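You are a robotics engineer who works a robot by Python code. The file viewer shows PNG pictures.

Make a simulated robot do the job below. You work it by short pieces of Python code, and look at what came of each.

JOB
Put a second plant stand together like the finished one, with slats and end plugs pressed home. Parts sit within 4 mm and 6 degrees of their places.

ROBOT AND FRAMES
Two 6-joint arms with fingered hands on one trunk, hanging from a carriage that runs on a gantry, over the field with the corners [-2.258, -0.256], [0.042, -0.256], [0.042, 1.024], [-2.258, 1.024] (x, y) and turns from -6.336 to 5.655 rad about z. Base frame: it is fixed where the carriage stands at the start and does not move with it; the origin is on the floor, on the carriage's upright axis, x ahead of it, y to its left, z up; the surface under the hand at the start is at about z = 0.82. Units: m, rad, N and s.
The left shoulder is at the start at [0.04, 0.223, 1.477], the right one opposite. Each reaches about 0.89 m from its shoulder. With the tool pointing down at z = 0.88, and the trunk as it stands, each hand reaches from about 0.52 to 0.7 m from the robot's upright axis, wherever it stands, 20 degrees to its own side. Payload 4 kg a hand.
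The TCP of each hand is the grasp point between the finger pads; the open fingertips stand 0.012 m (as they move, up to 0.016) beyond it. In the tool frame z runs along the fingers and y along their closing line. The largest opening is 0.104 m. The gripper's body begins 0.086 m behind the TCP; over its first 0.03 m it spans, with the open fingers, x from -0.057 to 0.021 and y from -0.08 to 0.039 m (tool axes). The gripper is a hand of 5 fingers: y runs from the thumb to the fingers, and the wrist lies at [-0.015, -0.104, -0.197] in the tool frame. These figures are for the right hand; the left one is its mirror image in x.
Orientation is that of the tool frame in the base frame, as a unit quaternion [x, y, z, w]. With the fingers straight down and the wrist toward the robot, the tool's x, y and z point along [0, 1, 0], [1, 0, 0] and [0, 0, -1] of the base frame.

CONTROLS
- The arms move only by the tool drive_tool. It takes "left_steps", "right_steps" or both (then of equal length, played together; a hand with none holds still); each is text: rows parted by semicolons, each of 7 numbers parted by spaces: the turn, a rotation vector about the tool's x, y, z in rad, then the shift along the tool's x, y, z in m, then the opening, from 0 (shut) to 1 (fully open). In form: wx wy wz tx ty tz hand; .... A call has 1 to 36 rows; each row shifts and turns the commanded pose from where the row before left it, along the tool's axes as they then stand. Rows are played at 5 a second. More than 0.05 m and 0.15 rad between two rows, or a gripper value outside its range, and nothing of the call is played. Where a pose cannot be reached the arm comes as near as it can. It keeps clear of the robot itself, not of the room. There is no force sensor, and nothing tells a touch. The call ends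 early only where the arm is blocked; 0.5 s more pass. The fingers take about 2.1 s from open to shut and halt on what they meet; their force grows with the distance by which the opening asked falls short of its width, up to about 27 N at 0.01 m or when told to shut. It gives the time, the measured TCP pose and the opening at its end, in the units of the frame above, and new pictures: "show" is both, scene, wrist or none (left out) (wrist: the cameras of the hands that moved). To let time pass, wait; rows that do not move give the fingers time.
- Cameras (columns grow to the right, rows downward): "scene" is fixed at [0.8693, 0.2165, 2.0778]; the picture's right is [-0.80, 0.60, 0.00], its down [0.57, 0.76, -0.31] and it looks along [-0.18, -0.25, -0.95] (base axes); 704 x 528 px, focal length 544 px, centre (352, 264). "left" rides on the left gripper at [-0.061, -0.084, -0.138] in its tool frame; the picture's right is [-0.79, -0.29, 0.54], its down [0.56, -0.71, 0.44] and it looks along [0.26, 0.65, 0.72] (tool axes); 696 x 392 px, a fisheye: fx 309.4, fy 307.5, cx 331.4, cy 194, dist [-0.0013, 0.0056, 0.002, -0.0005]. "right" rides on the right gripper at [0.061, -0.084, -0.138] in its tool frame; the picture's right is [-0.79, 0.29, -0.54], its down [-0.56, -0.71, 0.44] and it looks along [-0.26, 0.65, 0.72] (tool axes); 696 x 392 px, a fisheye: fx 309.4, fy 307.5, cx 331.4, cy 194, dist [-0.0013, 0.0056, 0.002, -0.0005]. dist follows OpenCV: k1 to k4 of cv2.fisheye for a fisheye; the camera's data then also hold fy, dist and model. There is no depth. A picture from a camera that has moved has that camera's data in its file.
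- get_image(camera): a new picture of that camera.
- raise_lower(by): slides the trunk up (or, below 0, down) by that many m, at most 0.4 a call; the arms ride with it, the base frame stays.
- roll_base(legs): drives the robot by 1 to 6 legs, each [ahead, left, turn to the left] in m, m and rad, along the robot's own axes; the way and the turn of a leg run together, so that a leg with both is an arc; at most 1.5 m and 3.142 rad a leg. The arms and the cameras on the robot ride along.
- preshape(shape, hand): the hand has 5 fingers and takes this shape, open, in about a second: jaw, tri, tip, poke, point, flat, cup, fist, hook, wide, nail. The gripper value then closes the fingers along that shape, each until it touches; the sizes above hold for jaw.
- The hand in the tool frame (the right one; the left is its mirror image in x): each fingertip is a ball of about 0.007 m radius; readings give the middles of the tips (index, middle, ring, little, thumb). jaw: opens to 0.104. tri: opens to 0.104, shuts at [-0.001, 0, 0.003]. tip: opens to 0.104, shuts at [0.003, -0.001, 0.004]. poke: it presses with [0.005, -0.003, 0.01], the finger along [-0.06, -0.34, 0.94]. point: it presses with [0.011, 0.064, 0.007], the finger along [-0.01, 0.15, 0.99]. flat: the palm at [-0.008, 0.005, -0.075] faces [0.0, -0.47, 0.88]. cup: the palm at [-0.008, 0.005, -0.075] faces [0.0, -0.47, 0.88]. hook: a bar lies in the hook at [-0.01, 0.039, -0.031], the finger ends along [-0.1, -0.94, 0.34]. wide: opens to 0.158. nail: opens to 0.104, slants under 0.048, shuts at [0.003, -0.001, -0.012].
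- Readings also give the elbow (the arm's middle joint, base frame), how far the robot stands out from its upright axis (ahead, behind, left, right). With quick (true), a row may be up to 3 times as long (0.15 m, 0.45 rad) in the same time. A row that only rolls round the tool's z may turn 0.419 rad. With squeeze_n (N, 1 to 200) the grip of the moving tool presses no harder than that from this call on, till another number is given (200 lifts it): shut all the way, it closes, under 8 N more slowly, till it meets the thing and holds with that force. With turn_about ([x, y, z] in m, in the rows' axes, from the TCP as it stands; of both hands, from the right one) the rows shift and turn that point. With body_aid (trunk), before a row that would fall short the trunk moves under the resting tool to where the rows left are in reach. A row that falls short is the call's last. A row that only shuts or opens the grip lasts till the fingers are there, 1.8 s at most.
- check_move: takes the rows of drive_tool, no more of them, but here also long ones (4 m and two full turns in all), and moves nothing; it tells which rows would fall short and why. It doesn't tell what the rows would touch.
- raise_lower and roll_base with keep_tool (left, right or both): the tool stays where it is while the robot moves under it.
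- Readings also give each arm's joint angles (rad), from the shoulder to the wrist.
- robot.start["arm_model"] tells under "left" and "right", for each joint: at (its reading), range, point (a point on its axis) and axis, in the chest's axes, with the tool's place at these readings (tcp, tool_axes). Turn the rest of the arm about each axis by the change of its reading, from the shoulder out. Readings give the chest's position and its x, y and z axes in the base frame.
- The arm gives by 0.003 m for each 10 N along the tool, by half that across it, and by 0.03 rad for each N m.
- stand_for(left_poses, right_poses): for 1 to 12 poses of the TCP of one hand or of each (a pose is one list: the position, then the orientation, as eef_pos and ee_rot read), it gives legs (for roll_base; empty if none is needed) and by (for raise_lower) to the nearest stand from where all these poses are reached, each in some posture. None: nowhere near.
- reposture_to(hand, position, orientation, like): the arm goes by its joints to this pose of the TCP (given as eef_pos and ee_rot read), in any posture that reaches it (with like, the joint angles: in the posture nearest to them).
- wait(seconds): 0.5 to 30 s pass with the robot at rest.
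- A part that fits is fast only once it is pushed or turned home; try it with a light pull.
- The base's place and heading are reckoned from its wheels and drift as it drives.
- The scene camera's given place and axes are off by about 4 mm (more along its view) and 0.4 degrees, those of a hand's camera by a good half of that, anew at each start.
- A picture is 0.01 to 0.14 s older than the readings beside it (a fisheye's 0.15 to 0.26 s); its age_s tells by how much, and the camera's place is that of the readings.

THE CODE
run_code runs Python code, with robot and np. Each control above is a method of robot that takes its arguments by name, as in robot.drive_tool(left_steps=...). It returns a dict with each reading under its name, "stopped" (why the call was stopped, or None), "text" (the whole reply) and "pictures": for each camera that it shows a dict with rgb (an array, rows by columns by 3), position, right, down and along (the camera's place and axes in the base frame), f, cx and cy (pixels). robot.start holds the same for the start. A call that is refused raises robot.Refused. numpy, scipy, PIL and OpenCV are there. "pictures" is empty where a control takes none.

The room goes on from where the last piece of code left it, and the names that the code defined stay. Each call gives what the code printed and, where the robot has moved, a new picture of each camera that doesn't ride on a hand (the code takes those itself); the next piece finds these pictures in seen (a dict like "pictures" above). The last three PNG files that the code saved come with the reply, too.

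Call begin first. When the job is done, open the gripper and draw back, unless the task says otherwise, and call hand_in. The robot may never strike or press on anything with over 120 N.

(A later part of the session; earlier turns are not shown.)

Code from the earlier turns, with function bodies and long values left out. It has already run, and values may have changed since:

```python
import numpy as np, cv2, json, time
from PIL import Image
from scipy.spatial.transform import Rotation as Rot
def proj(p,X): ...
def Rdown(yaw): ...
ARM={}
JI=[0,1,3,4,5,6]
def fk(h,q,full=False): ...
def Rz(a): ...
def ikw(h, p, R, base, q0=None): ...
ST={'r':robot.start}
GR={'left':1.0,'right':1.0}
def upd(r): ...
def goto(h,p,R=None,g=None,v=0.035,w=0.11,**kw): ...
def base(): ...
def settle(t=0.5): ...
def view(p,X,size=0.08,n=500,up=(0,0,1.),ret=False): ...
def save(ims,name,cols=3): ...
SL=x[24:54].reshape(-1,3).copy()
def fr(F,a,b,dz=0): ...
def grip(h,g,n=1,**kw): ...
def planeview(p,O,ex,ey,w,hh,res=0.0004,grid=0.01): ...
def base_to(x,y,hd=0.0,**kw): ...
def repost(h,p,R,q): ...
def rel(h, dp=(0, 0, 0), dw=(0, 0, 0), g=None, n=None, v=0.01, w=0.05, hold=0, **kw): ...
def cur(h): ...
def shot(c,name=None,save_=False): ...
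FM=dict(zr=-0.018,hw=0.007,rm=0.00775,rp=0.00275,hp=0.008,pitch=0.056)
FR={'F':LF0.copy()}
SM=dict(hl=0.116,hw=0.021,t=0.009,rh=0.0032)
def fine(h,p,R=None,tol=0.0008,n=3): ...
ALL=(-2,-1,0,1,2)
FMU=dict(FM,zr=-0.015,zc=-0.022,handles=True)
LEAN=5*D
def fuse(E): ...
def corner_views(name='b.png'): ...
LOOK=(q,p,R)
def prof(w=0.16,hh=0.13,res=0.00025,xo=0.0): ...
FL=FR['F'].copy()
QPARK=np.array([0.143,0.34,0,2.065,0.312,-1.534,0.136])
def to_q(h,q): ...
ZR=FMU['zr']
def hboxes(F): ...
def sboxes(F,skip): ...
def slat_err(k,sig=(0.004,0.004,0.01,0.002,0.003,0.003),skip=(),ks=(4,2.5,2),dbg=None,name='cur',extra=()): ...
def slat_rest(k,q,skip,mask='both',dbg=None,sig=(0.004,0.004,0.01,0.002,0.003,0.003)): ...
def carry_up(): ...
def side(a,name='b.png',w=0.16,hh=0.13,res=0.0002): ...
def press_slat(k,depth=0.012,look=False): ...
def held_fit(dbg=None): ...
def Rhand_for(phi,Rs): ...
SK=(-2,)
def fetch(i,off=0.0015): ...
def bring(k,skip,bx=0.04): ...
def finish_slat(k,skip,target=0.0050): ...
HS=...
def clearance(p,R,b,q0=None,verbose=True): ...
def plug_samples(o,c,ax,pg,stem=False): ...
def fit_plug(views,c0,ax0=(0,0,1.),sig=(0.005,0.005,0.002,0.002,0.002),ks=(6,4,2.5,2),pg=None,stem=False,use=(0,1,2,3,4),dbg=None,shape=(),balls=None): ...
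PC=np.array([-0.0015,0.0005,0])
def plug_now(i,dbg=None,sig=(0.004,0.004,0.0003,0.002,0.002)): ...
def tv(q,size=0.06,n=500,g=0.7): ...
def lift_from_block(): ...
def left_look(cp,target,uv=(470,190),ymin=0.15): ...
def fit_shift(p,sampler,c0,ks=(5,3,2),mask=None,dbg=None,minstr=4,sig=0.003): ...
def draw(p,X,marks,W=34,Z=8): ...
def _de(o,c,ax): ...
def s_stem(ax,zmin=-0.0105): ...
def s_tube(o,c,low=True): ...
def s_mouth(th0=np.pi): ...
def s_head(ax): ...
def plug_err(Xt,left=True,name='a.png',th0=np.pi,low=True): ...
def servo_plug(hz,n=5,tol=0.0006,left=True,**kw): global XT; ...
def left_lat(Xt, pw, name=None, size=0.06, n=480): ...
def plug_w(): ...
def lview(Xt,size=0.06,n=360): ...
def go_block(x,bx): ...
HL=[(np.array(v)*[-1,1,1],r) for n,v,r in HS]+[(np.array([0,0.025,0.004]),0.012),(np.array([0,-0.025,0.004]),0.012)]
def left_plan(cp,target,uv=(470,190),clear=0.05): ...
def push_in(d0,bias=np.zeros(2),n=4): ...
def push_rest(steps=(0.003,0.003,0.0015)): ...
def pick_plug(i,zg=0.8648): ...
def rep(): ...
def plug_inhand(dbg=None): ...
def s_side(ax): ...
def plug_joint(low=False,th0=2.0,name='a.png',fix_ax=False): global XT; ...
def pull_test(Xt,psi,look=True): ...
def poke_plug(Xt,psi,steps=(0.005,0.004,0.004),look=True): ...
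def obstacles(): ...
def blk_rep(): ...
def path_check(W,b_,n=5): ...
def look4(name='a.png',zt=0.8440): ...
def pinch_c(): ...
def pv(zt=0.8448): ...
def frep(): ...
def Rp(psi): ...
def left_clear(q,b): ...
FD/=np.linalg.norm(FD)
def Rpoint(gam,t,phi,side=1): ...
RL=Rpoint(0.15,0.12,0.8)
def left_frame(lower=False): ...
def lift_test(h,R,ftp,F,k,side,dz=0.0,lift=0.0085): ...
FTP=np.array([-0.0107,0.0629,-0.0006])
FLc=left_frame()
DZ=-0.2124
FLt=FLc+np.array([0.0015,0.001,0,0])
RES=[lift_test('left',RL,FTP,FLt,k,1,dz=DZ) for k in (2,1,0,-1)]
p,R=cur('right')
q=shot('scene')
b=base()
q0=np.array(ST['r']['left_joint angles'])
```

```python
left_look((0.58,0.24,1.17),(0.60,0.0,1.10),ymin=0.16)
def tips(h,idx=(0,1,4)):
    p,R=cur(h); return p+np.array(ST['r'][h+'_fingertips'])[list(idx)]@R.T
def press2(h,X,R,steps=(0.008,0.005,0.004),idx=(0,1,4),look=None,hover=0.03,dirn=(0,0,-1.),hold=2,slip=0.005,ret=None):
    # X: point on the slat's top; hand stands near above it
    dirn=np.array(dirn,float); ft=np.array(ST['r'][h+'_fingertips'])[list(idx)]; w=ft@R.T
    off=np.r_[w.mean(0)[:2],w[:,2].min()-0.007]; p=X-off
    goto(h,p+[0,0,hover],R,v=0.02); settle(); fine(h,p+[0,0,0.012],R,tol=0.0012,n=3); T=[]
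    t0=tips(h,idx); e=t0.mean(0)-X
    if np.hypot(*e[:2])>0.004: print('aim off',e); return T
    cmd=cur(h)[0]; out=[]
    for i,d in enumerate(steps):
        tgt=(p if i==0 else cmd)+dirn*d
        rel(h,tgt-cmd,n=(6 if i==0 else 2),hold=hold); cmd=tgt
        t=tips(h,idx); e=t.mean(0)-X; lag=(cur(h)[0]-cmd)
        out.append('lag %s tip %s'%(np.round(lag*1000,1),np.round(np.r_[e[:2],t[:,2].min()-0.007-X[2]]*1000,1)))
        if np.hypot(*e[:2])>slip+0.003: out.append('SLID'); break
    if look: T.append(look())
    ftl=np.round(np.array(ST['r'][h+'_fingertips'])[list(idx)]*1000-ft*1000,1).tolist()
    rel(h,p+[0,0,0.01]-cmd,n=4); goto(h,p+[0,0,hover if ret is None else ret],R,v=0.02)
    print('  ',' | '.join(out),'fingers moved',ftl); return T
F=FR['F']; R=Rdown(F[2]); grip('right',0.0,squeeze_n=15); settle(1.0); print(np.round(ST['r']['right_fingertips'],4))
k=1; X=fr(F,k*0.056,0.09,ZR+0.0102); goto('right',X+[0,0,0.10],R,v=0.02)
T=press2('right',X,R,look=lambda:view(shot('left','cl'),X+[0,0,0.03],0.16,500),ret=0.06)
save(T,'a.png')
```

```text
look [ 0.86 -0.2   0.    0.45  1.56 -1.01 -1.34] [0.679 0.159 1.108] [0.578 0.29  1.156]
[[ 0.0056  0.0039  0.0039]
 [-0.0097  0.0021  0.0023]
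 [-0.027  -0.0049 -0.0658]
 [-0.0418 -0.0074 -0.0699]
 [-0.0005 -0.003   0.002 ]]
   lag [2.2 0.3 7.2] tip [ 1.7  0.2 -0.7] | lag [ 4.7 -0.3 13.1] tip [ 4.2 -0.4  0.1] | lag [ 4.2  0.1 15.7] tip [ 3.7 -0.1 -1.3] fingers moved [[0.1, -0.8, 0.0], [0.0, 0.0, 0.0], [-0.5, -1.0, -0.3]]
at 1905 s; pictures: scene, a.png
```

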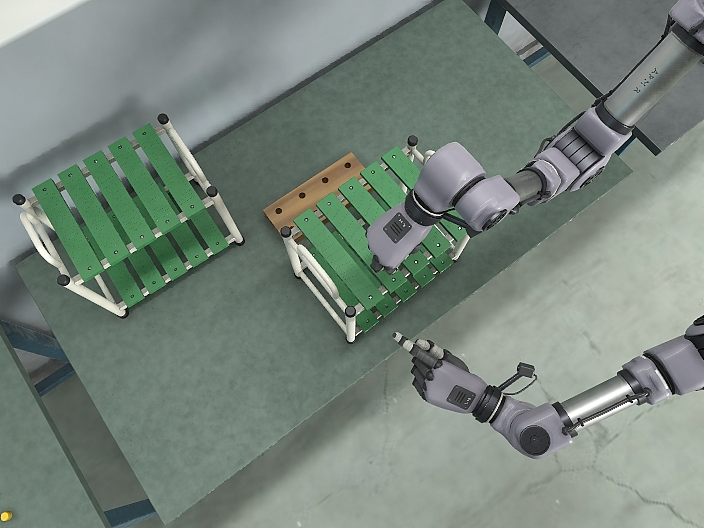

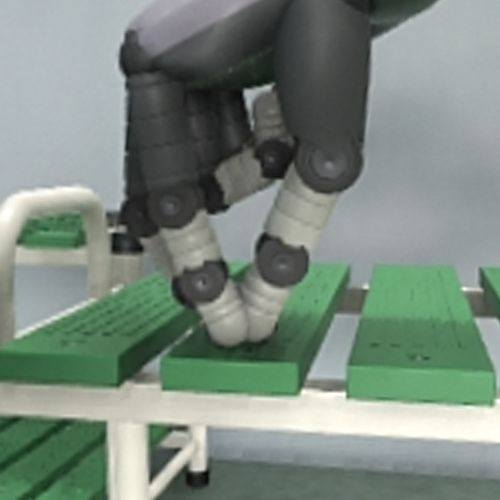

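```python
def press_up(k,sides=(1,-1),steps=(0.009,0.005,0.004),bb=0.091):
    F=FR['F']; R=Rdown(F[2]); T=[]
    for s in sides:
        X=fr(F,k*0.056-0.002,s*bb,ZR+0.0102); goto('right',X+[0,0,0.075],R,v=0.02)
        print('slat',k,s); T+=press2('right',X,R,steps,look=lambda:view(shot('left','cl'),X+[0,0,0.03],0.16,400),ret=0.065)
    return T
T=press_up(1,(-1,))+press_up(2,(-1,1))+press_up(-1,(1,-1))
save(T,'a.png',3)
```

```text
goto off by [-0.0034  0.002  -0.0005] 0.004448201656397298
slat 1 -1
goto off by [ 0.0009 -0.0013  0.0027] 0.004225229020294342
   lag [ 3.9 -0.6  8.8] tip [ 3.7 -0.6 -0.5] | lag [ 4.4 -2.  14. ] tip [ 4.2 -2.  -0.2] | lag [ 5.1 -2.4 18.2] tip [ 4.7 -2.4  1.4] fingers moved [[0.0, -1.2, -1.1], [0.0, 0.0, 0.0], [0.0, 0.0, 0.0]]
slat 2 -1
goto off by [-0.0011 -0.0002 -0.003 ] 0.010045102780206884
   lag [ 4.6 -3.9  9.2] tip [ 4.6 -3.9  0.3] | lag [ 5.2 -4.2 13.4] tip [ 5.  -4.4  1.6] | lag [ 5.2 -4.  17.4] tip [ 5.  -4.2  1.6] fingers moved [[-0.5, -0.5, -2.6], [0.0, 0.0, 0.0], [0.0, 0.0, 0.0]]
goto off by [ 0.0032  0.0018 -0.0018] 0.009411169059334444
slat 2 1
goto off by [-0.0026 -0.0015  0.0015] 0.00962580971849904
   lag [ 2.  -2.7  9.5] tip [ 2.  -2.6  0.6] | lag [ 2.6 -2.9 14.1] tip [ 2.7 -2.8  0.1] | lag [ 3.1 -2.9 17.5] tip [ 3.1 -2.9 -0.4] fingers moved [[0.0, 0.0, 0.0], [0.0, 0.0, 0.0], [0.0, 0.0, 0.0]]
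slat -1 1
   lag [1.  0.2 8.5] tip [ 0.9 -0.1 -0.4] | lag [ 2.4 -1.7 13.9] tip [ 2.3 -2.  -0. ] | lag [ 3.9 -1.6 18.3] tip [ 3.8 -1.8  0.3] fingers moved [[0.0, 0.0, 0.0], [0.0, 0.0, 0.0], [-0.7, -0.6, 0.7]]
slat -1 -1
   lag [-0.   1.3  8.7] tip [-0.3  1.1  1.4] | lag [ 1.6  1.1 14.6] tip [1.4 0.9 2.2] | lag [ 3.1  1.1 17.9] tip [2.9 1.  1.5] fingers moved [[-0.2, -0.7, -1.8], [0.0, 0.0, 0.0], [-0.2, -0.1, 0.3]]
at 1963 s; pictures: scene, a.png
```

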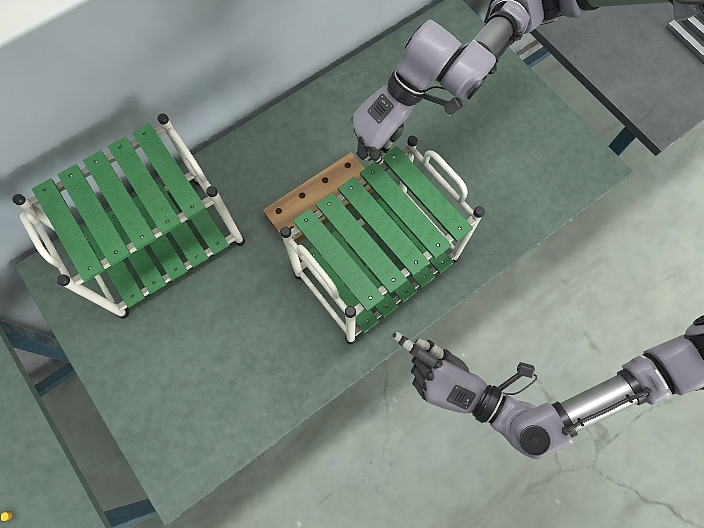

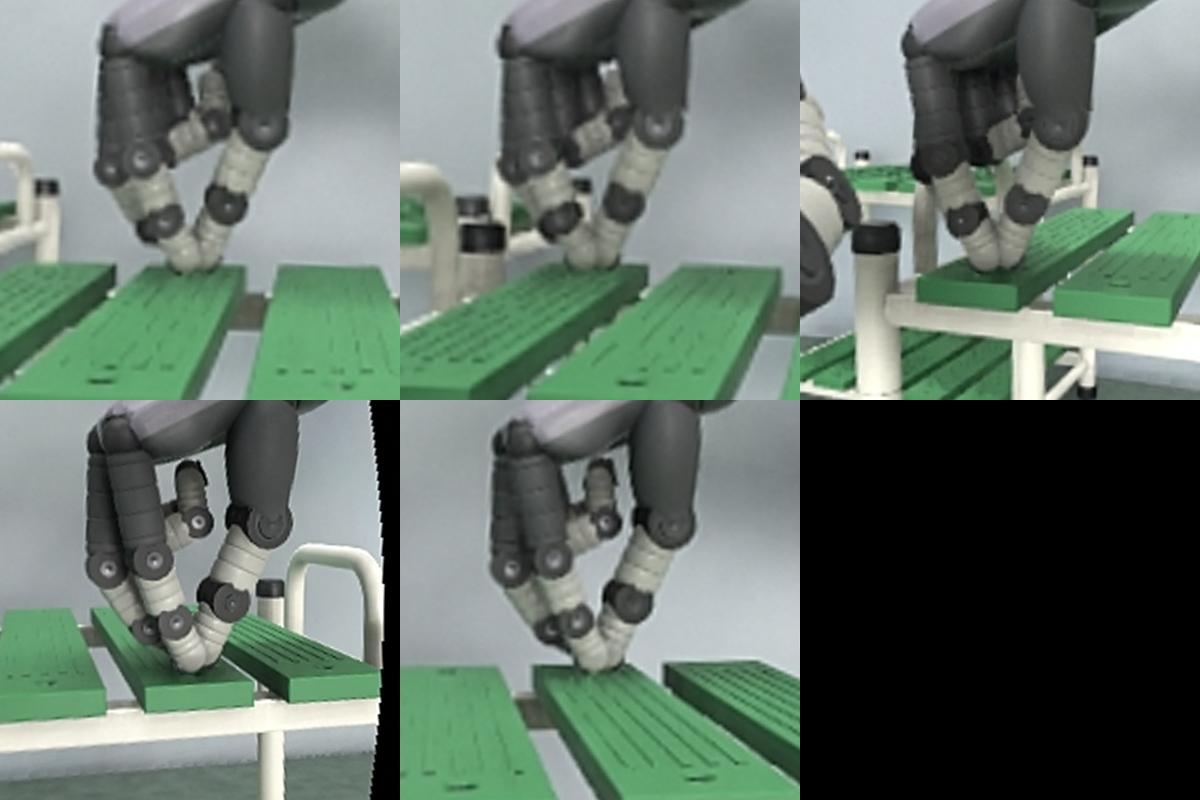

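```python
T=press_up(0,(-1,1))
p=cur('right')[0]; goto('right',(p[0]-0.02,p[1],1.19),Rdown(F[2]),v=0.02)
base_to(-0.04,0.275)
T+=press_up(-2,(1,-1))
save(T,'a.png',2)
print(cur('right')[0],cur('left')[0],base())
```

```text
slat 0 -1
goto off by [-0.0033 -0.     -0.0014] 0.001084544861108225
   lag [ 4.1 -1.6  9. ] tip [ 3.6 -1.7  0.8] | lag [ 5.9 -2.3 14.7] tip [ 5.4 -2.4  1.5] | lag [ 6.  -2.9 18.2] tip [ 5.5 -3.   1. ] fingers moved [[-0.1, -1.1, -0.8], [0.0, 0.0, 0.0], [-0.2, -0.5, 0.6]]
slat 0 1
   lag [2.7 0.  9. ] tip [2.1 0.1 0. ] | lag [ 2.4 -0.7 13.6] tip [ 2.3 -0.7 -0.4] | lag [ 3.6 -0.9 17.7] tip [ 3.5 -0.9 -0.3] fingers moved [[0.0, 0.0, 0.0], [0.0, 0.0, 0.0], [0.1, -0.6, 0.5]]
slat -2 1
   lag [3.2 0.5 8.8] tip [3.2 0.8 0.8] | lag [ 5.2 -0.1 13.6] tip [5.4 0.3 0.6] | lag [ 5.7 -0.2 18. ] tip [5.9 0.1 1. ] fingers moved [[0.5, -0.2, -0.9], [0.0, 0.0, 0.0], [0.5, 0.7, -0.4]]
slat -2 -1
   lag [ 3.5 -0.2  9. ] tip [ 3.1 -0.3  0.9] | lag [ 3.8  0.1 14.5] tip [ 2.7 -0.3  1.4] | lag [ 4.4  0.3 18.6] tip [ 3.3 -0.1  1.5] fingers moved [[-0.3, -1.3, -0.9], [0.0, 0.0, 0.0], [-0.8, -2.1, 0.4]]
[ 0.4712 -0.162   1.1704] [0.5997 0.152  1.1078] (-0.0395, 0.2753, np.float64(0.0014999988750015187), 1.5003)
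at 2012 s; pictures: scene, a.png
```

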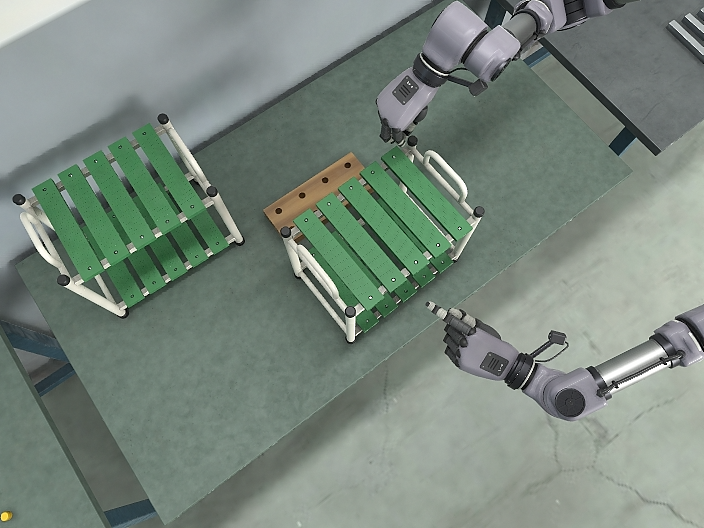

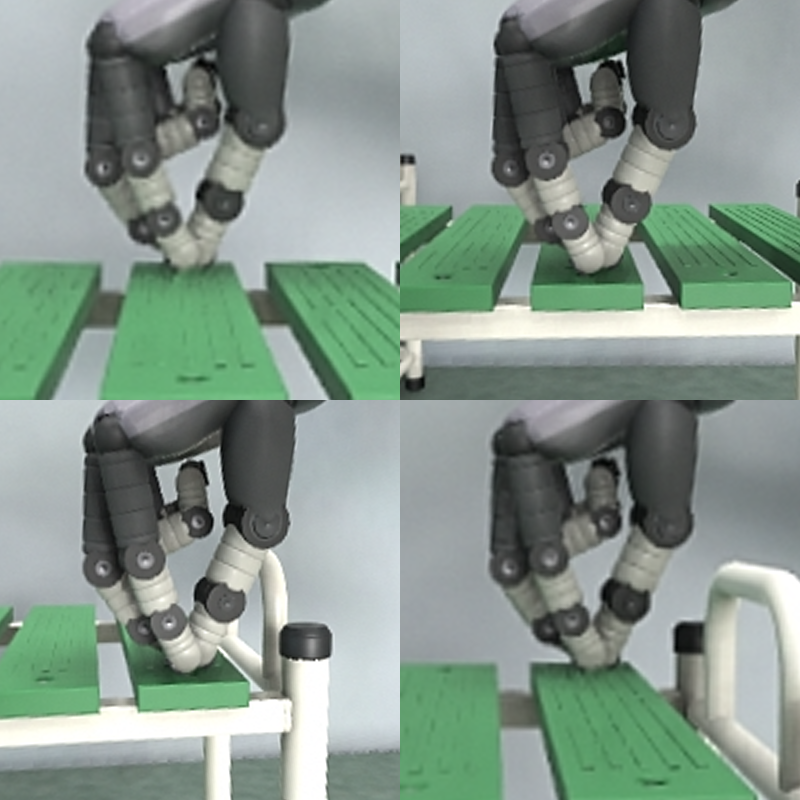

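```python
def park_right(z=None):
    b=base(); goto('right',np.r_[np.array(b[:2])+(Rz(b[2])@[0.47,-0.33,0])[:2],1.22 if z is None else z],Rdown(b[2]+0.2),v=0.02)
rel('right',(0,0,0.05),v=0.02); park_right()
to_q('left',QPARK); print(cur('left')[0])
base_to(0.0,-0.05); upd(robot.raise_lower(by=1.44-base()[3])); print(base(),cur('right')[0],cur('left')[0])
X=fr(FLt,2*0.056,0.1165+0.09,ZR-0.0105); p=X-RL@FTP
q,err,marg,sv,pts=ikw('left',p,RL,base(),np.array([-0.02,0.15,0,1.7,1.17,-1.12,1.03])); print(np.round(q,2),err,marg,sv)
q0=np.array(ST['r']['left_joint angles']); print([round(left_clear(q0+(q-q0)*t,base())[0],3) for t in np.linspace(0,1,9)])
```

```text
[0.4567 0.6182 1.1441]
(-0.0012, -0.0626, np.float64(-0.017601702692694236), 1.4407) [ 0.4627 -0.4017  1.1608] [0.5014 0.2712 1.0853]
[ 0.49  0.33  0.    1.35  1.29 -1.28  1.14] 3.4598537205670538e-06 0.7285227134183505 0.0855510990912563
[np.float64(0.183), np.float64(0.183), np.float64(0.165), np.float64(0.142), np.float64(0.12), np.float64(0.102), np.float64(0.087), np.float64(0.077), np.float64(0.071)]
at 2022 s; pictures: scene
```

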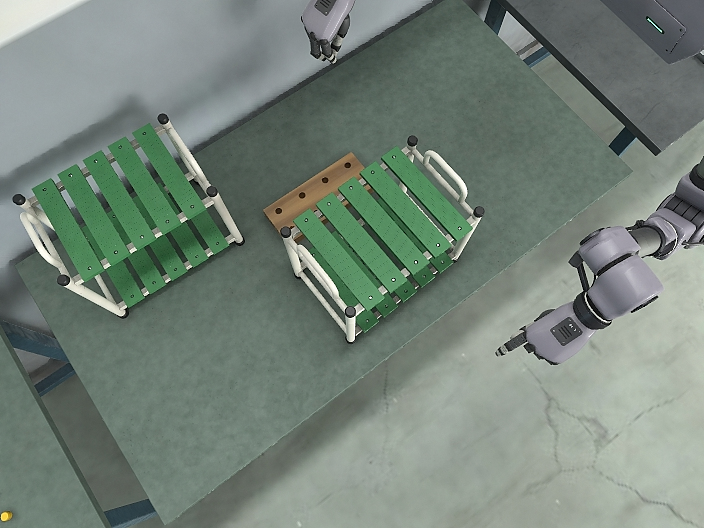

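```python
repost('left',p,RL,q); settle(); print(cur('left')[0]-p)
ql=shot('left','cl'); im=ql['rgb'].copy(); im=cv2.resize(im,None,fx=2,fy=2,interpolation=cv2.INTER_CUBIC)
for k in range(-2,3):
    for s in (1,-1):
        uv=proj(ql,fr(FLt,k*0.056,s*0.1,ZR+0.010))*2; cv2.circle(im,(int(uv[0]),int(uv[1])),2,(255,0,0),-1)
Image.fromarray(im).save('a.png')
```

```text
[ 0.0003 -0.0009 -0.    ]
at 2024 s; pictures: scene, a.png
```

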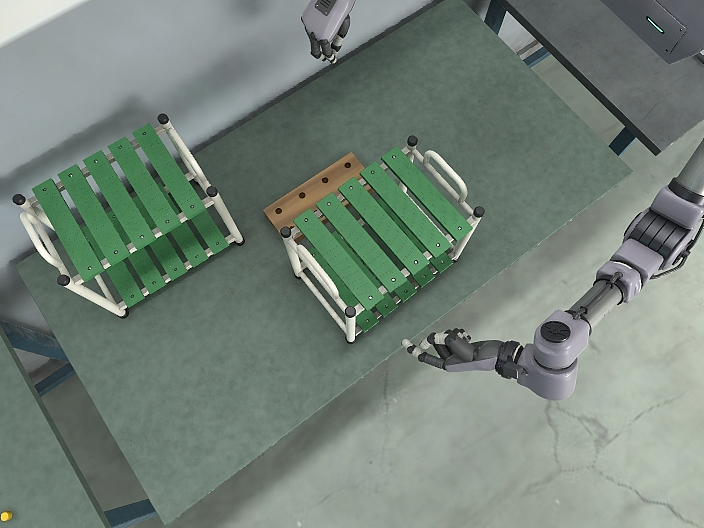

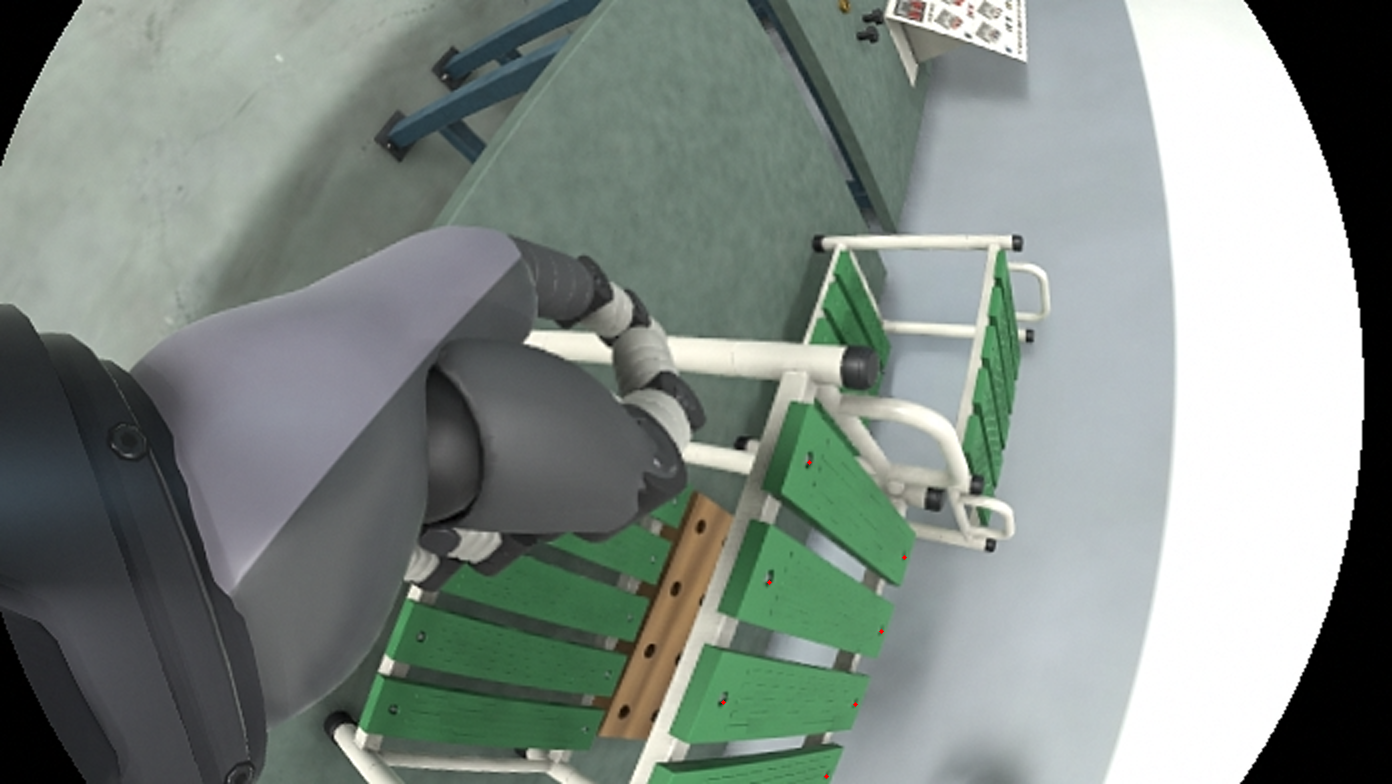

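```python
A=[];B=[]
for k in (2,1,0):
    a,b_=lift_test('left',RL,FTP,FLt,k,1); A.append(a); B.append(b_)
save(A+B,'a.png',3)
```

```text
slat 2 start off [-1.3 -1.4 -0.1] tcp rose 9.0 tip rose 7.9
 slat 1 start off [-0.4  0.2  0.3] tcp rose 10.0 tip rose 10.2
 slat 0 start off [0.8 0.4 1.2] tcp rose 5.0 tip rose 4.0
at 2057 s; pictures: scene, a.png
```

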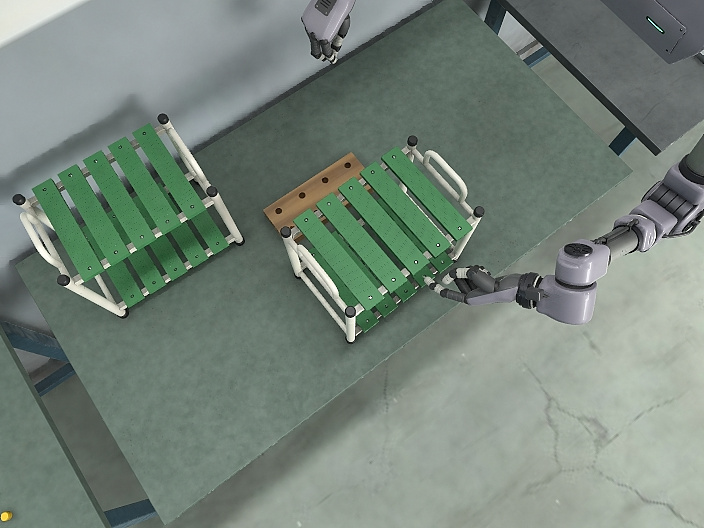

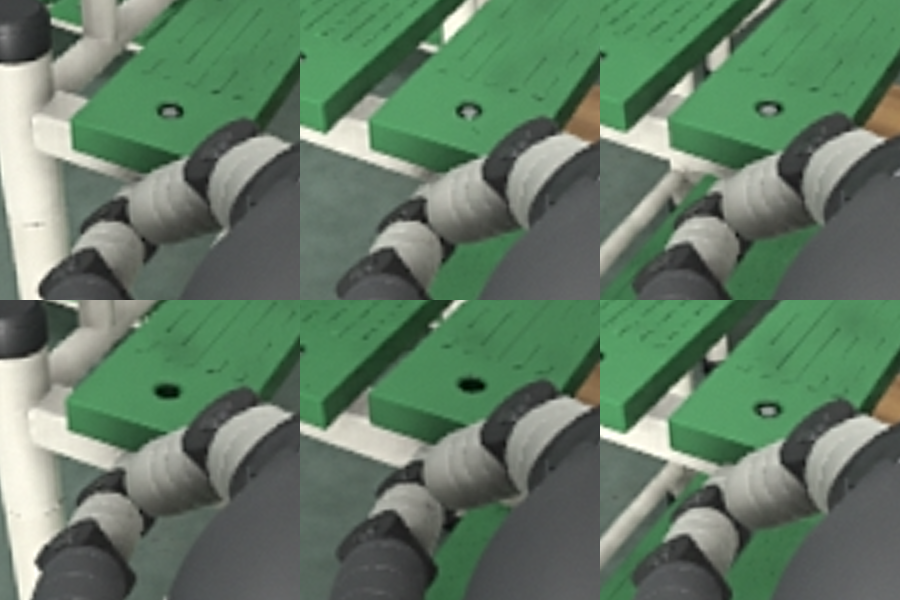

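```python
import types
names=[n for n,f in globals().items() if isinstance(f,types.FunctionType)]
print(SM,FM, FMU)
rel('left',(0,0.11,0),v=0.02)
b=base(); F=FR['F']
for psi in (0.4,0.7,0.9):
    for k,s in ((1,1),(1,-1),(2,1),(-1,1)):
        X=fr(F,k*0.056,s*0.081,ZR+0.0102)
        q,err,marg,sv,pts=ikw('right',X+[0,0,0.01],Rdown(psi),b,np.array(ST['r']['right_joint angles'])); print(psi,k,s,np.round(q,2),round(err,4),round(marg,2),round(sv,3),np.round(pts[2],2))
```

```text
{'hl': 0.116, 'hw': 0.021, 't': 0.009, 'rh': 0.0032} {'zr': -0.018, 'hw': 0.007, 'rm': 0.0072, 'rp': 0.00275, 'hp': 0.008, 'pitch': 0.056, 'rc': 0.006, 'zc': -0.025} {'zr': -0.015, 'hw': 0.007, 'rm': 0.0072, 'rp': 0.00275, 'hp': 0.008, 'pitch': 0.056, 'rc': 0.006, 'zc': -0.022, 'handles': True}
0.4 1 1 [ 0.66 -0.4   0.    1.19 -0.46 -1.28 -0.16] 0.2042 0.0 0.111 [ 0.25 -0.16  1.21]
0.4 1 -1 [ 0.64 -0.37  0.    1.38 -0.12 -1.42 -0.31] 0.0 0.03 0.129 [ 0.25 -0.17  1.2 ]
0.4 2 1 [ 0.91 -0.4   0.    0.75 -0.33 -1.09 -0.01] 0.129 0.0 0.07 [ 0.31 -0.16  1.27]
0.4 -1 1 [ 0.34 -0.4   0.    1.82 -0.98 -1.45 -0.61] 0.4339 0.0 0.115 [ 0.17 -0.15  1.15]
0.7 1 1 [ 0.72 -0.4   0.    1.13 -0.19 -1.33 -0.44] 0.15 0.0 0.107 [ 0.27 -0.16  1.22]
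0.7 1 -1 [ 0.69 -0.29  0.    1.34  0.12 -1.51 -0.56] 0.0 0.11 0.123 [ 0.27 -0.19  1.21]
0.7 2 1 [ 1.   -0.4   0.    0.65 -0.04 -1.1  -0.36] 0.0793 0.0 0.054 [ 0.32 -0.16  1.3 ]
0.7 -1 1 [ 0.38 -0.4   0.    1.75 -0.56 -1.6  -0.76] 0.3247 0.0 0.115 [ 0.18 -0.15  1.16]
0.9 1 1 [ 0.79 -0.4   0.    1.06 -0.02 -1.38 -0.62] 0.1124 0.0 0.097 [ 0.28 -0.16  1.24]
0.9 1 -1 [ 0.74 -0.25  0.    1.29  0.26 -1.57 -0.73] 0.0 0.15 0.114 [ 0.28 -0.21  1.22]
0.9 2 1 [ 1.12 -0.4   0.    0.48  0.15 -1.08 -0.59] 0.043 0.0 0.03 [ 0.34 -0.16  1.33]
0.9 -1 1 [ 0.42 -0.4   0.    1.69 -0.36 -1.68 -0.85] 0.2696 0.0 0.116 [ 0.19 -0.15  1.16]
at 2058 s; pictures: scene
```

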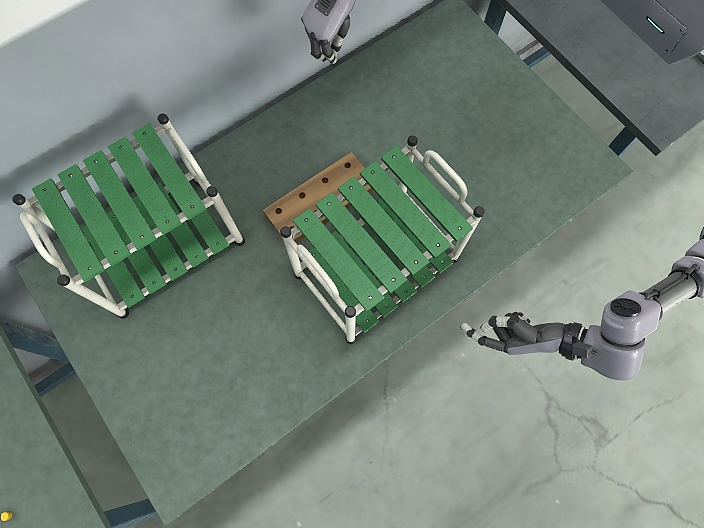

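```python
def left_goto_test(k,dz=0.0,out=0.06,F_=None):
    X=fr(FLt if F_ is None else F_,k*0.056,0.1165+out,ZR+dz-0.0105); goto('left',X-RL@FTP,RL,v=0.025)
base_to(-0.10,-0.05,0.0); print(base())
left_goto_test(-1); settle()
A=[];B=[]
for k in (-1,-2):
    a,b_=lift_test('left',RL,FTP,FLt,k,1); A.append(a); B.append(b_)
save(A+B,'a.png',2)
```

```text
(-0.1022, -0.0467, np.float64(-0.003599984448120931), 1.4402)
goto off by [-0.0013 -0.0027  0.001 ] 0.005799135805571839
 slat -1 start off [-0.1 -0.6  0.4] tcp rose 9.1 tip rose 10.3
 slat -2 start off [ 0.  -0.9  0.1] tcp rose 9.4 tip rose 9.5
at 2081 s; pictures: scene, a.png
```

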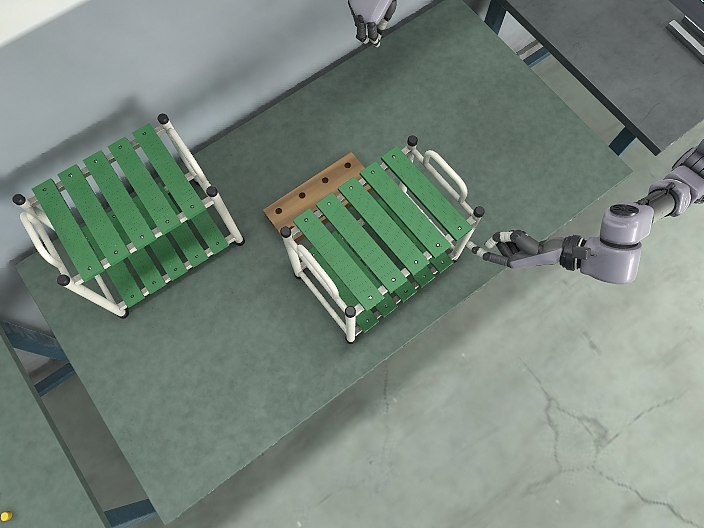

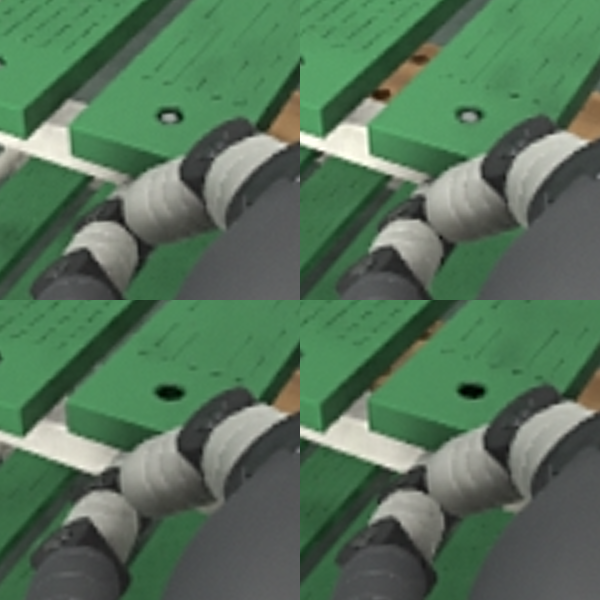

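```python
rel('left',(0,0.12,0),v=0.02)
base_to(-0.04,0.10,0.0); print(base(),cur('right')[0],cur('left')[0])
HL0=list(HL)
HL=HL0[:10]+[(np.array([-0.011,0.063,0.0]),0.01),(np.array([0,0.0,-0.02]),0.02)]
LP=left_plan((0.58,0.15,1.092),fr(FLt,0,0.11,ZR),uv=(540,190),clear=0.04)
```

```text
(-0.0388, 0.0927, np.float64(0.0006999998856667002), 1.4403) [ 0.431  -0.2377  1.1611] [0.478  0.3226 1.1118]
cost 0.01 [ 0.8  -0.18  0.    0.49  1.   -1.33  0.62] tcp [0.521 0.023 0.991] cam [0.58  0.15  1.092] [540. 190.] clear 0.046 0.312 path 0.046
cost 0.01 [ 0.8  -0.18  0.    0.49  1.   -1.33  0.62] tcp [0.521 0.023 0.991] cam [0.58  0.15  1.092] [540. 190.] clear 0.046 0.312 path 0.046
cost 0.01 [ 0.8  -0.18  0.    0.49  1.   -1.33  0.62] tcp [0.521 0.023 0.991] cam [0.58  0.15  1.092] [540. 190.] clear 0.046 0.312 path 0.046
at 2084 s; pictures: scene
```

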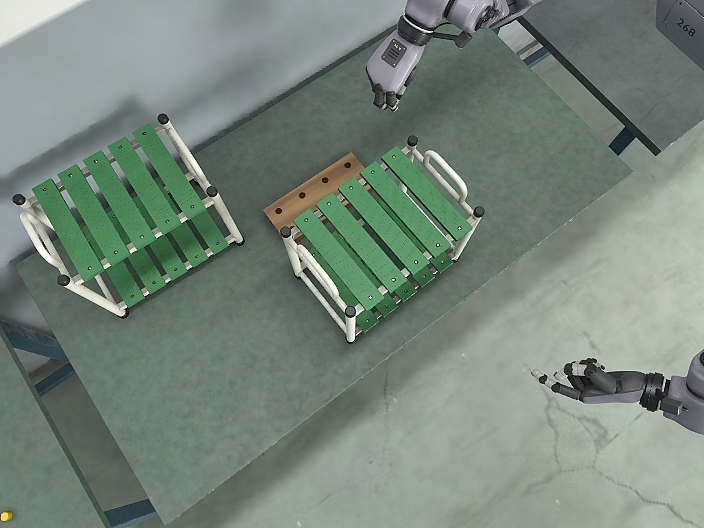

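```python
rel('right',(0,0,0.06),v=0.02)
c_,q,p,R,pm=LP[0]
base_to(-0.04,0.20,0.0); b=base(); 
pp,RR=fk('left',q); print(Rz(b[2])@pp+np.array([b[0],b[1],b[3]]), left_clear(q,b)[:2])
to_q('left',q); base_to(-0.04,0.105,0.0); settle()
ql=shot('left','cl'); print(ql['position'],left_clear(np.array(ST['r']['left_joint angles']),base())[:2])
Rf=Rz(FLt[2])
im=planeview(ql,fr(FLt,0,0.116,ZR+0.002),-Rf[:,0],-Rf[:,2],0.2,0.05,res=0.00014)
Image.fromarray(im).save('a.png')
Image.fromarray(cv2.resize(ql['rgb'],None,fx=2,fy=2,interpolation=cv2.INTER_CUBIC)).save('b.png')
```

```text
[0.5187 0.1269 0.991 ] (np.float64(0.07547377555890718), np.float64(0.3513021515768474))
[0.5777 0.1655 1.093 ] (np.float64(0.05473415049860348), np.float64(0.3506666408273008))
at 2092 s; pictures: scene, a.png, b.png
```

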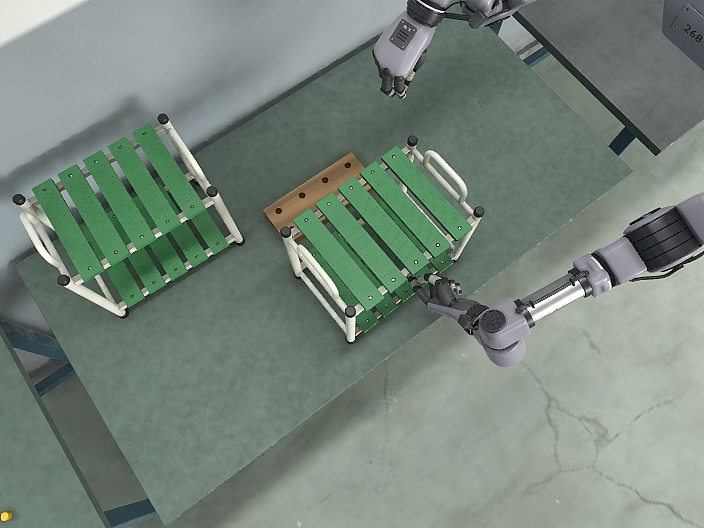

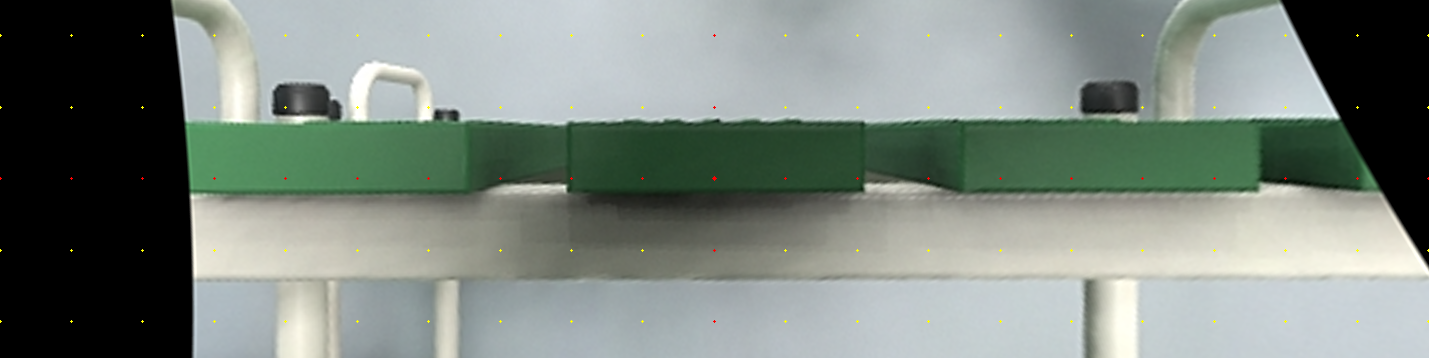

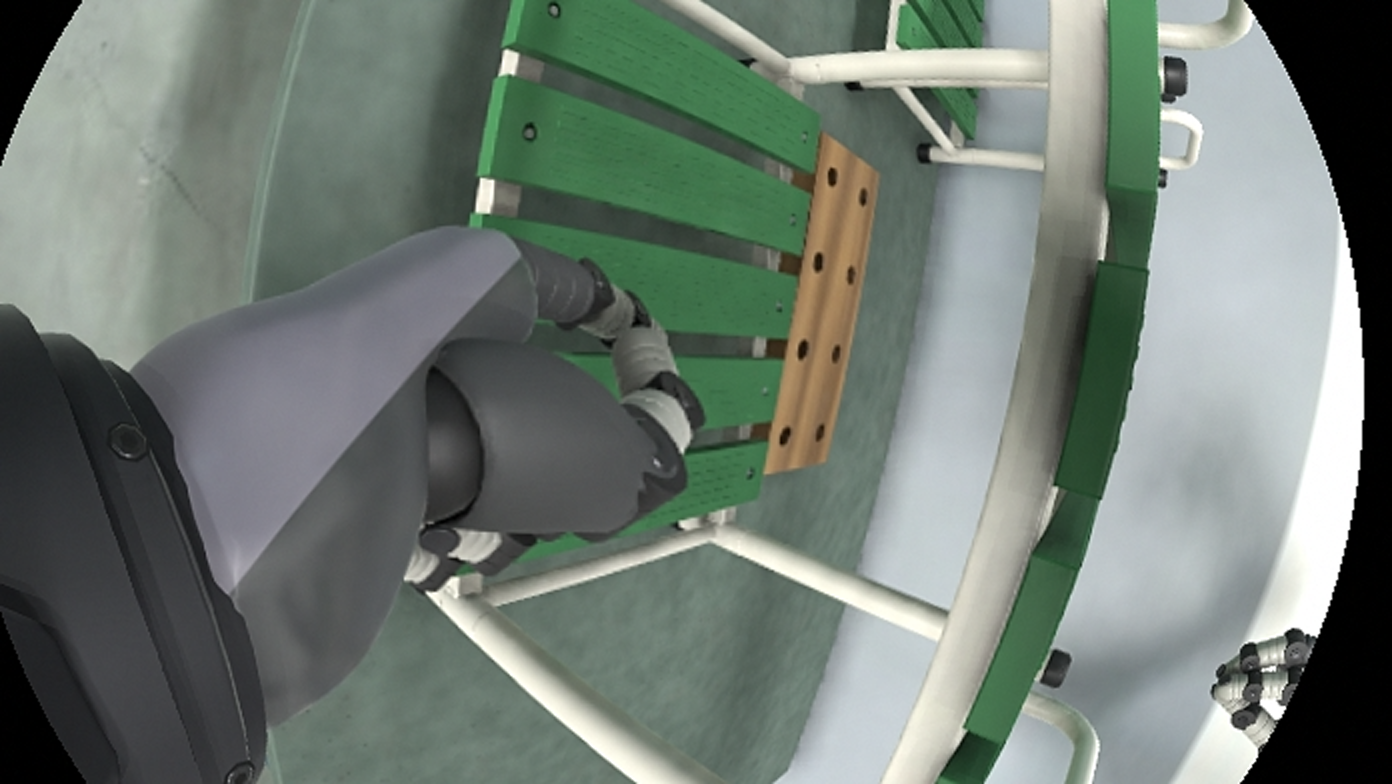

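```python
base_to(0.04,0.275,0.0); upd(robot.raise_lower(by=1.50-base()[3])); print(base(),cur('right')[0],cur('left')[0])
F=FR['F']; R=Rdown(F[2]); X=fr(F,0.056-0.002,0.081,ZR+0.0102)
goto('right',np.r_[X[:2],1.22],R,v=0.025); goto('right',X+[0,0,0.04],R,v=0.02); settle(); fine('right',X+[0,0,0.021],R,tol=0.001)
def rep(tag):
    p,R_=cur('right'); print(tag,np.round((p-X)*1000,1),'rot',np.round(Rot.from_matrix(R_@R.T).as_rotvec()*1000,1),'q',np.round(ST['r']['right_joint angles'],3),'chest',np.round(ST['r']['chest position'],4))
rep('hover')
r=rel('right',(0,0,-0.019),n=6,hold=2); rep('down 19')
r=rel('right',(0,0,-0.005),n=2,hold=2); rep('down 24'); print(r['text'])
r=rel('right',(0,0,0.012),n=4,hold=2); rep('back to 12')
r=rel('right',(0,0,0.012),n=4,hold=2); rep('back to 0')
```

```text
(0.0403, 0.2809, np.float64(-0.002699993439028698), 1.4991) [ 0.5084 -0.0497  1.28  ] [0.5992 0.2096 1.0484]
goto off by [ 0.0033 -0.0004  0.0001] 0.007604353843992467
hover [-1.5  0.2 20.2] rot [ 3.2  1.6 -2.9] q [ 0.4   -0.007  0.     1.663  0.017 -1.419 -0.03 ] chest [0.0405 0.2809 1.4991]
down 19 [-0.3 -0.5  9.4] rot [ 3.1 -9.1 -3.7] q [ 0.387 -0.005  0.     1.644  0.019 -1.377 -0.03 ] chest [0.0398 0.2812 1.4981]
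down 24 [ 2.5 -1.2  9.2] rot [  4.1 -13.7  -5.2] q [ 0.389 -0.003  0.     1.637  0.021 -1.368 -0.028] chest [0.0403 0.2811 1.4981]
t: 2104.4
left_eef_pos: [0.6005, 0.208, 1.0501]
left_ee_rot: [-0.371, -0.594, 0.71, -0.073]
left_opening: 0.0958
left_shape: point
left_fingertips: [[-0.0111, 0.0631, 0.0], [0.0103, -0.0074, -0.0566], [0.0265, -0.0096, -0.0628], [0.0414, -0.0107, -0.0671], [-0.0176, 0.0313, -0.0268]]
left_joint angles: [0.778, -0.178, 0.0, 0.532, 0.998, -1.34, 0.644]
left_elbow: [0.342, 0.4426, 1.278]
right_eef_pos: [0.638, 0.0131, 1.1049]
right_ee_rot: [0.696, 0.718, 0.007, 0.002]
right_opening: 0.0
right_shape: tri
right_fingertips: [[0.0059, 0.0018, 0.0029], [-0.0097, 0.0021, 0.0023], [-0.027, -0.0049, -0.0658], [-0.0426, -0.007, -0.071], [-0.0009, -0.0033, 0.0017]]
right_joint angles: [0.389, -0.003, 0.0, 1.637, 0.021, -1.368, -0.028]
right_elbow: [0.2405, 0.0557, 1.1906]
right joints allow a turn about the tool's z of: [2.443, -1.92]
trunk travel left (down, up): [-0.673, 0.127]
robot x, y, heading: [0.0401, 0.2806, -0.001]
stands out: [0.643, 0.094, 0.287, 0.327]
chest position: [0.0403, 0.2811, 1.4981]
chest axes: [[1.0, -0.0027, 0.0013], [0.0027, 1.0, -0.0007], [-0.0013, 0.0007, 1.0]]
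back to 12 [-0.9 -0.5 10.2] rot [ 1.5 -1.5 -4.2] q [ 0.393 -0.005  0.     1.642  0.017 -1.388 -0.03 ] chest [0.0394 0.2814 1.4978]
back to 0 [-1.4  0.2 18.9] rot [ 3.2  1.6 -2.8] q [ 0.403 -0.005  0.     1.658  0.019 -1.417 -0.03 ] chest [0.0394 0.2816 1.4979]
at 2107 s; pictures: scene
```

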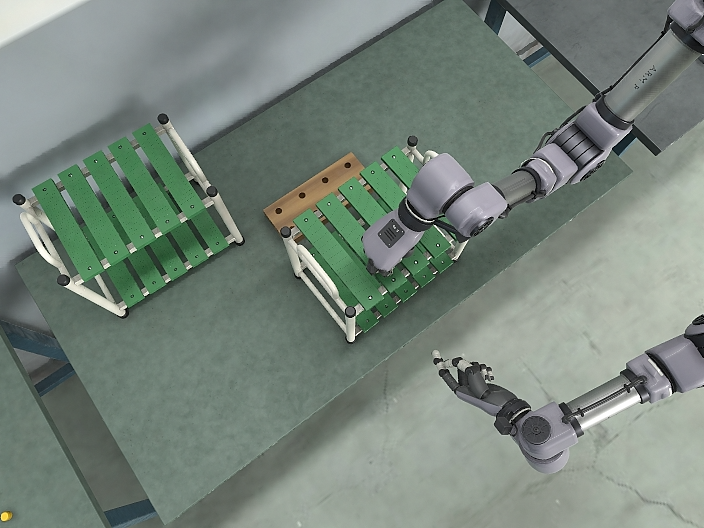

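```python
print(SK, ALL, RES if len(str(RES))<400 else type(RES), np.round(np.array(SL),3))
def press3(k,b_,depth=0.018,hold=10,da=-0.002,lat=0.0):
    F=FR['F']; R=Rdown(F[2]); X=fr(F,k*0.056+da,b_,ZR+0.0102)
    goto('right',X+[0,0,0.065],R,v=0.02); goto('right',X+[0,0,0.035],R,v=0.02); settle(); fine('right',X+[0,0,0.021],R,tol=0.001)
    p0=cur('right')[0]; d=X+[lat,0,0.0105-depth]-p0
    rel('right',d,n=6,hold=hold); p1=cur('right')[0]
    print('slat',k,'b',b_,'lag',np.round((p1-p0-d)*1000,1),'tips',np.round((tips('right')-X)*1000,1).tolist())
    rel('right',-d,n=4); rel('right',(0,0,0.044),v=0.02)
rel('right',(0,0,0.044),v=0.02)
press3(1,0.078); press3(1,-0.085)
press3(2,0.0,da=-0.004)
```

```text
(-2,) (-2, -1, 0, 1, 2) <class 'list'> [[ 0.393 -0.33  -0.043]
 [ 0.305 -0.34  -0.205]
 [ 0.213 -0.287  0.036]
 [ 0.146 -0.343 -0.023]
 [ 0.048 -0.293 -0.08 ]
 [-0.028 -0.124 -0.063]
 [ 0.136 -0.011 -0.015]
 [ 0.218 -0.022 -0.062]
 [ 0.284 -0.02  -0.002]
 [ 0.356 -0.021 -0.075]]
slat 1 b 0.078 lag [ 4.3 -3.1 18.2] tips [[6.5, 2.7, 7.8], [6.8, -12.7, 8.3], [1.0, -4.2, 8.9]]
slat 1 b -0.085 lag [ 5.1  1.1 17.3] tips [[6.5, 7.6, 6.6], [7.6, -8.5, 7.5], [1.3, -0.2, 8.1]]
slat 2 b 0.0 lag [ 5.1 -0.5 19.5] tips [[6.6, 6.1, 9.2], [7.6, -10.2, 9.7], [1.7, -2.5, 10.2]]
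at 2142 s; pictures: scene
```

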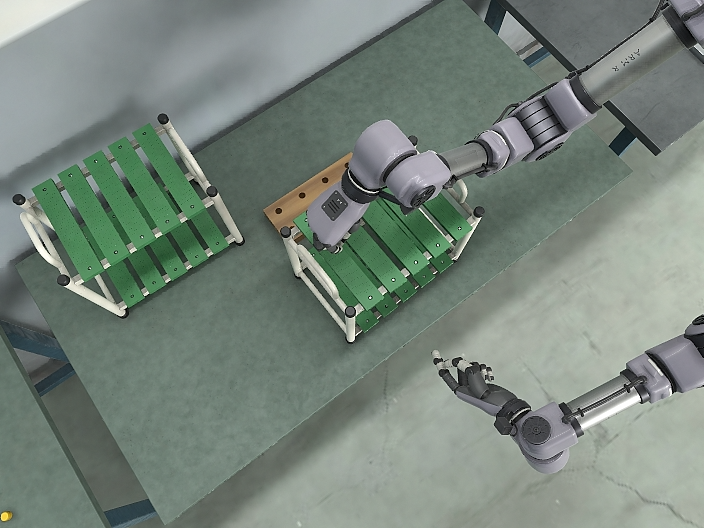

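```python
rel('right',(-0.02,0,0.04),v=0.02)
goto('right',fr(F,-0.056,0,ZR+0.0102+0.10),Rdown(F[2]),v=0.025)
press_slat(-1,depth=0.0155)
def go_test(bx=-0.04,k=1):
    rel('right',(0,0,max(0,1.24-cur('right')[0][2])),v=0.02); park_right(1.26)
    to_q('left',QPARK)
    base_to(bx,-0.05,0.0); upd(robot.raise_lower(by=1.44-base()[3]))
    X=fr(FLt,k*0.056,0.1165+0.09,ZR-0.0105); p=X-RL@FTP
    q,err,marg,sv,pts=ikw('left',p,RL,base(),np.array([0.3,0.3,0,1.5,1.2,-1.2,1.1])); assert err<1e-3
    q0=np.array(ST['r']['left_joint angles']); assert min(left_clear(q0+(q-q0)*t,base())[0] for t in np.linspace(0,1,9))>0.04
    repost('left',p,RL,q); settle()
go_test()
x=left_frame(); print(x-FLt)
```

```text
goto off by [ 0.0007 -0.0022  0.0029] 0.007247683737199237
 pressed [array([ 4.7, -0.8, 10.7]), array([ 5.5, -1.8, 10.6])]
[ 0.5829 -0.0702  0.0342  1.0997  0.     -0.0002] [0, 4, 0, 0, 2] [[1.6, 1.9, 0.3], [1.5, 0.4, -0.0], [1.0, 1.6, 0.4]]
[-0.0007 -0.0015 -0.0017 -0.0002]
at 2176 s; pictures: scene
```

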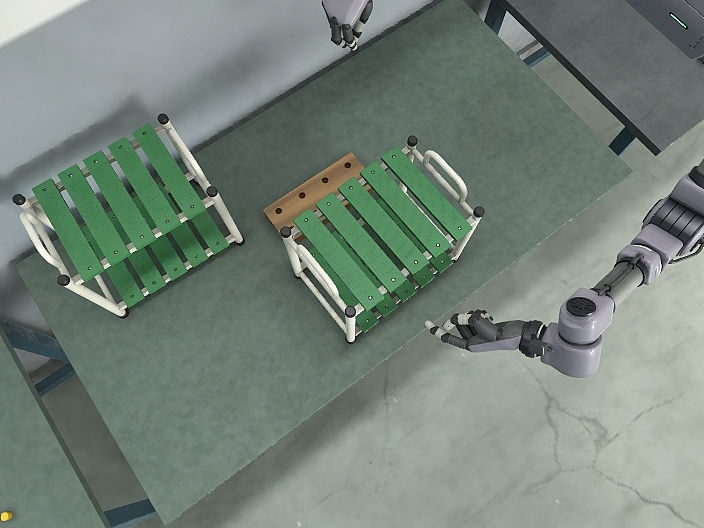

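```python
def lift_inc(k,dz=0.0,steps=(0.003,0.0012,0.0012,0.0012,0.0012),h='left',R=None,ftp=None,F=None,side=1,n=240):
    R=RL if R is None else R; ftp=FTP if ftp is None else ftp; F=FLt if F is None else F
    tip=lambda:cur(h)[0]+cur(h)[1]@np.array(ST['r'][h+'_fingertips'])[0]
    X=fr(F,k*0.056,side*0.1165,ZR+dz-0.0105); out=Rz(F[2])@np.array([0,side,0.])
    goto(h,X+out*0.025-R@ftp,R,v=0.02); settle(); fine(h,X+out*0.015-R@ftp,R,tol=0.001,n=2)
    rel(h,X-R@ftp-cur(h)[0],v=0.005); settle(); fine(h,X-R@ftp,R,tol=0.0008,n=2)
    E=fr(F,k*0.056,side*0.108,ZR+dz+0.005); T=[view(shot(h),E,0.06,n)]; o=[np.round((tip()-X)[2]*1000,1)]
    for d in steps:
        rel(h,(0,0,d),v=0.002); settle(); T.append(view(shot(h),E,0.06,n)); o.append(np.round((tip()-X)[2]*1000,1))
    rel(h,(0,0,-sum(steps)),v=0.004); rel(h,out*0.025,v=0.008)
    print('slat',k,'tip z',[float(v) for v in o],'asked',np.round(np.cumsum(steps)*1000+o[0],1)); return T
T=lift_inc(1)+lift_inc(2)
left_goto_test(-1,out=0.03); T+=lift_inc(-1)
save(T,'a.png',6)
```

```text
slat 1 tip z [-0.6, 2.9, 4.5, 6.0, 7.4, 8.5] asked [2.4 3.6 4.8 6.  7.2]
slat 2 tip z [2.0, 2.5, 3.3, 4.2, 6.9, 8.9] asked [5.  6.2 7.4 8.6 9.8]
slat -1 tip z [-0.3, 3.2, 3.2, 3.3, 7.0, 9.1] asked [2.7 3.9 5.1 6.3 7.5]
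at 2220 s; pictures: scene, a.png
```

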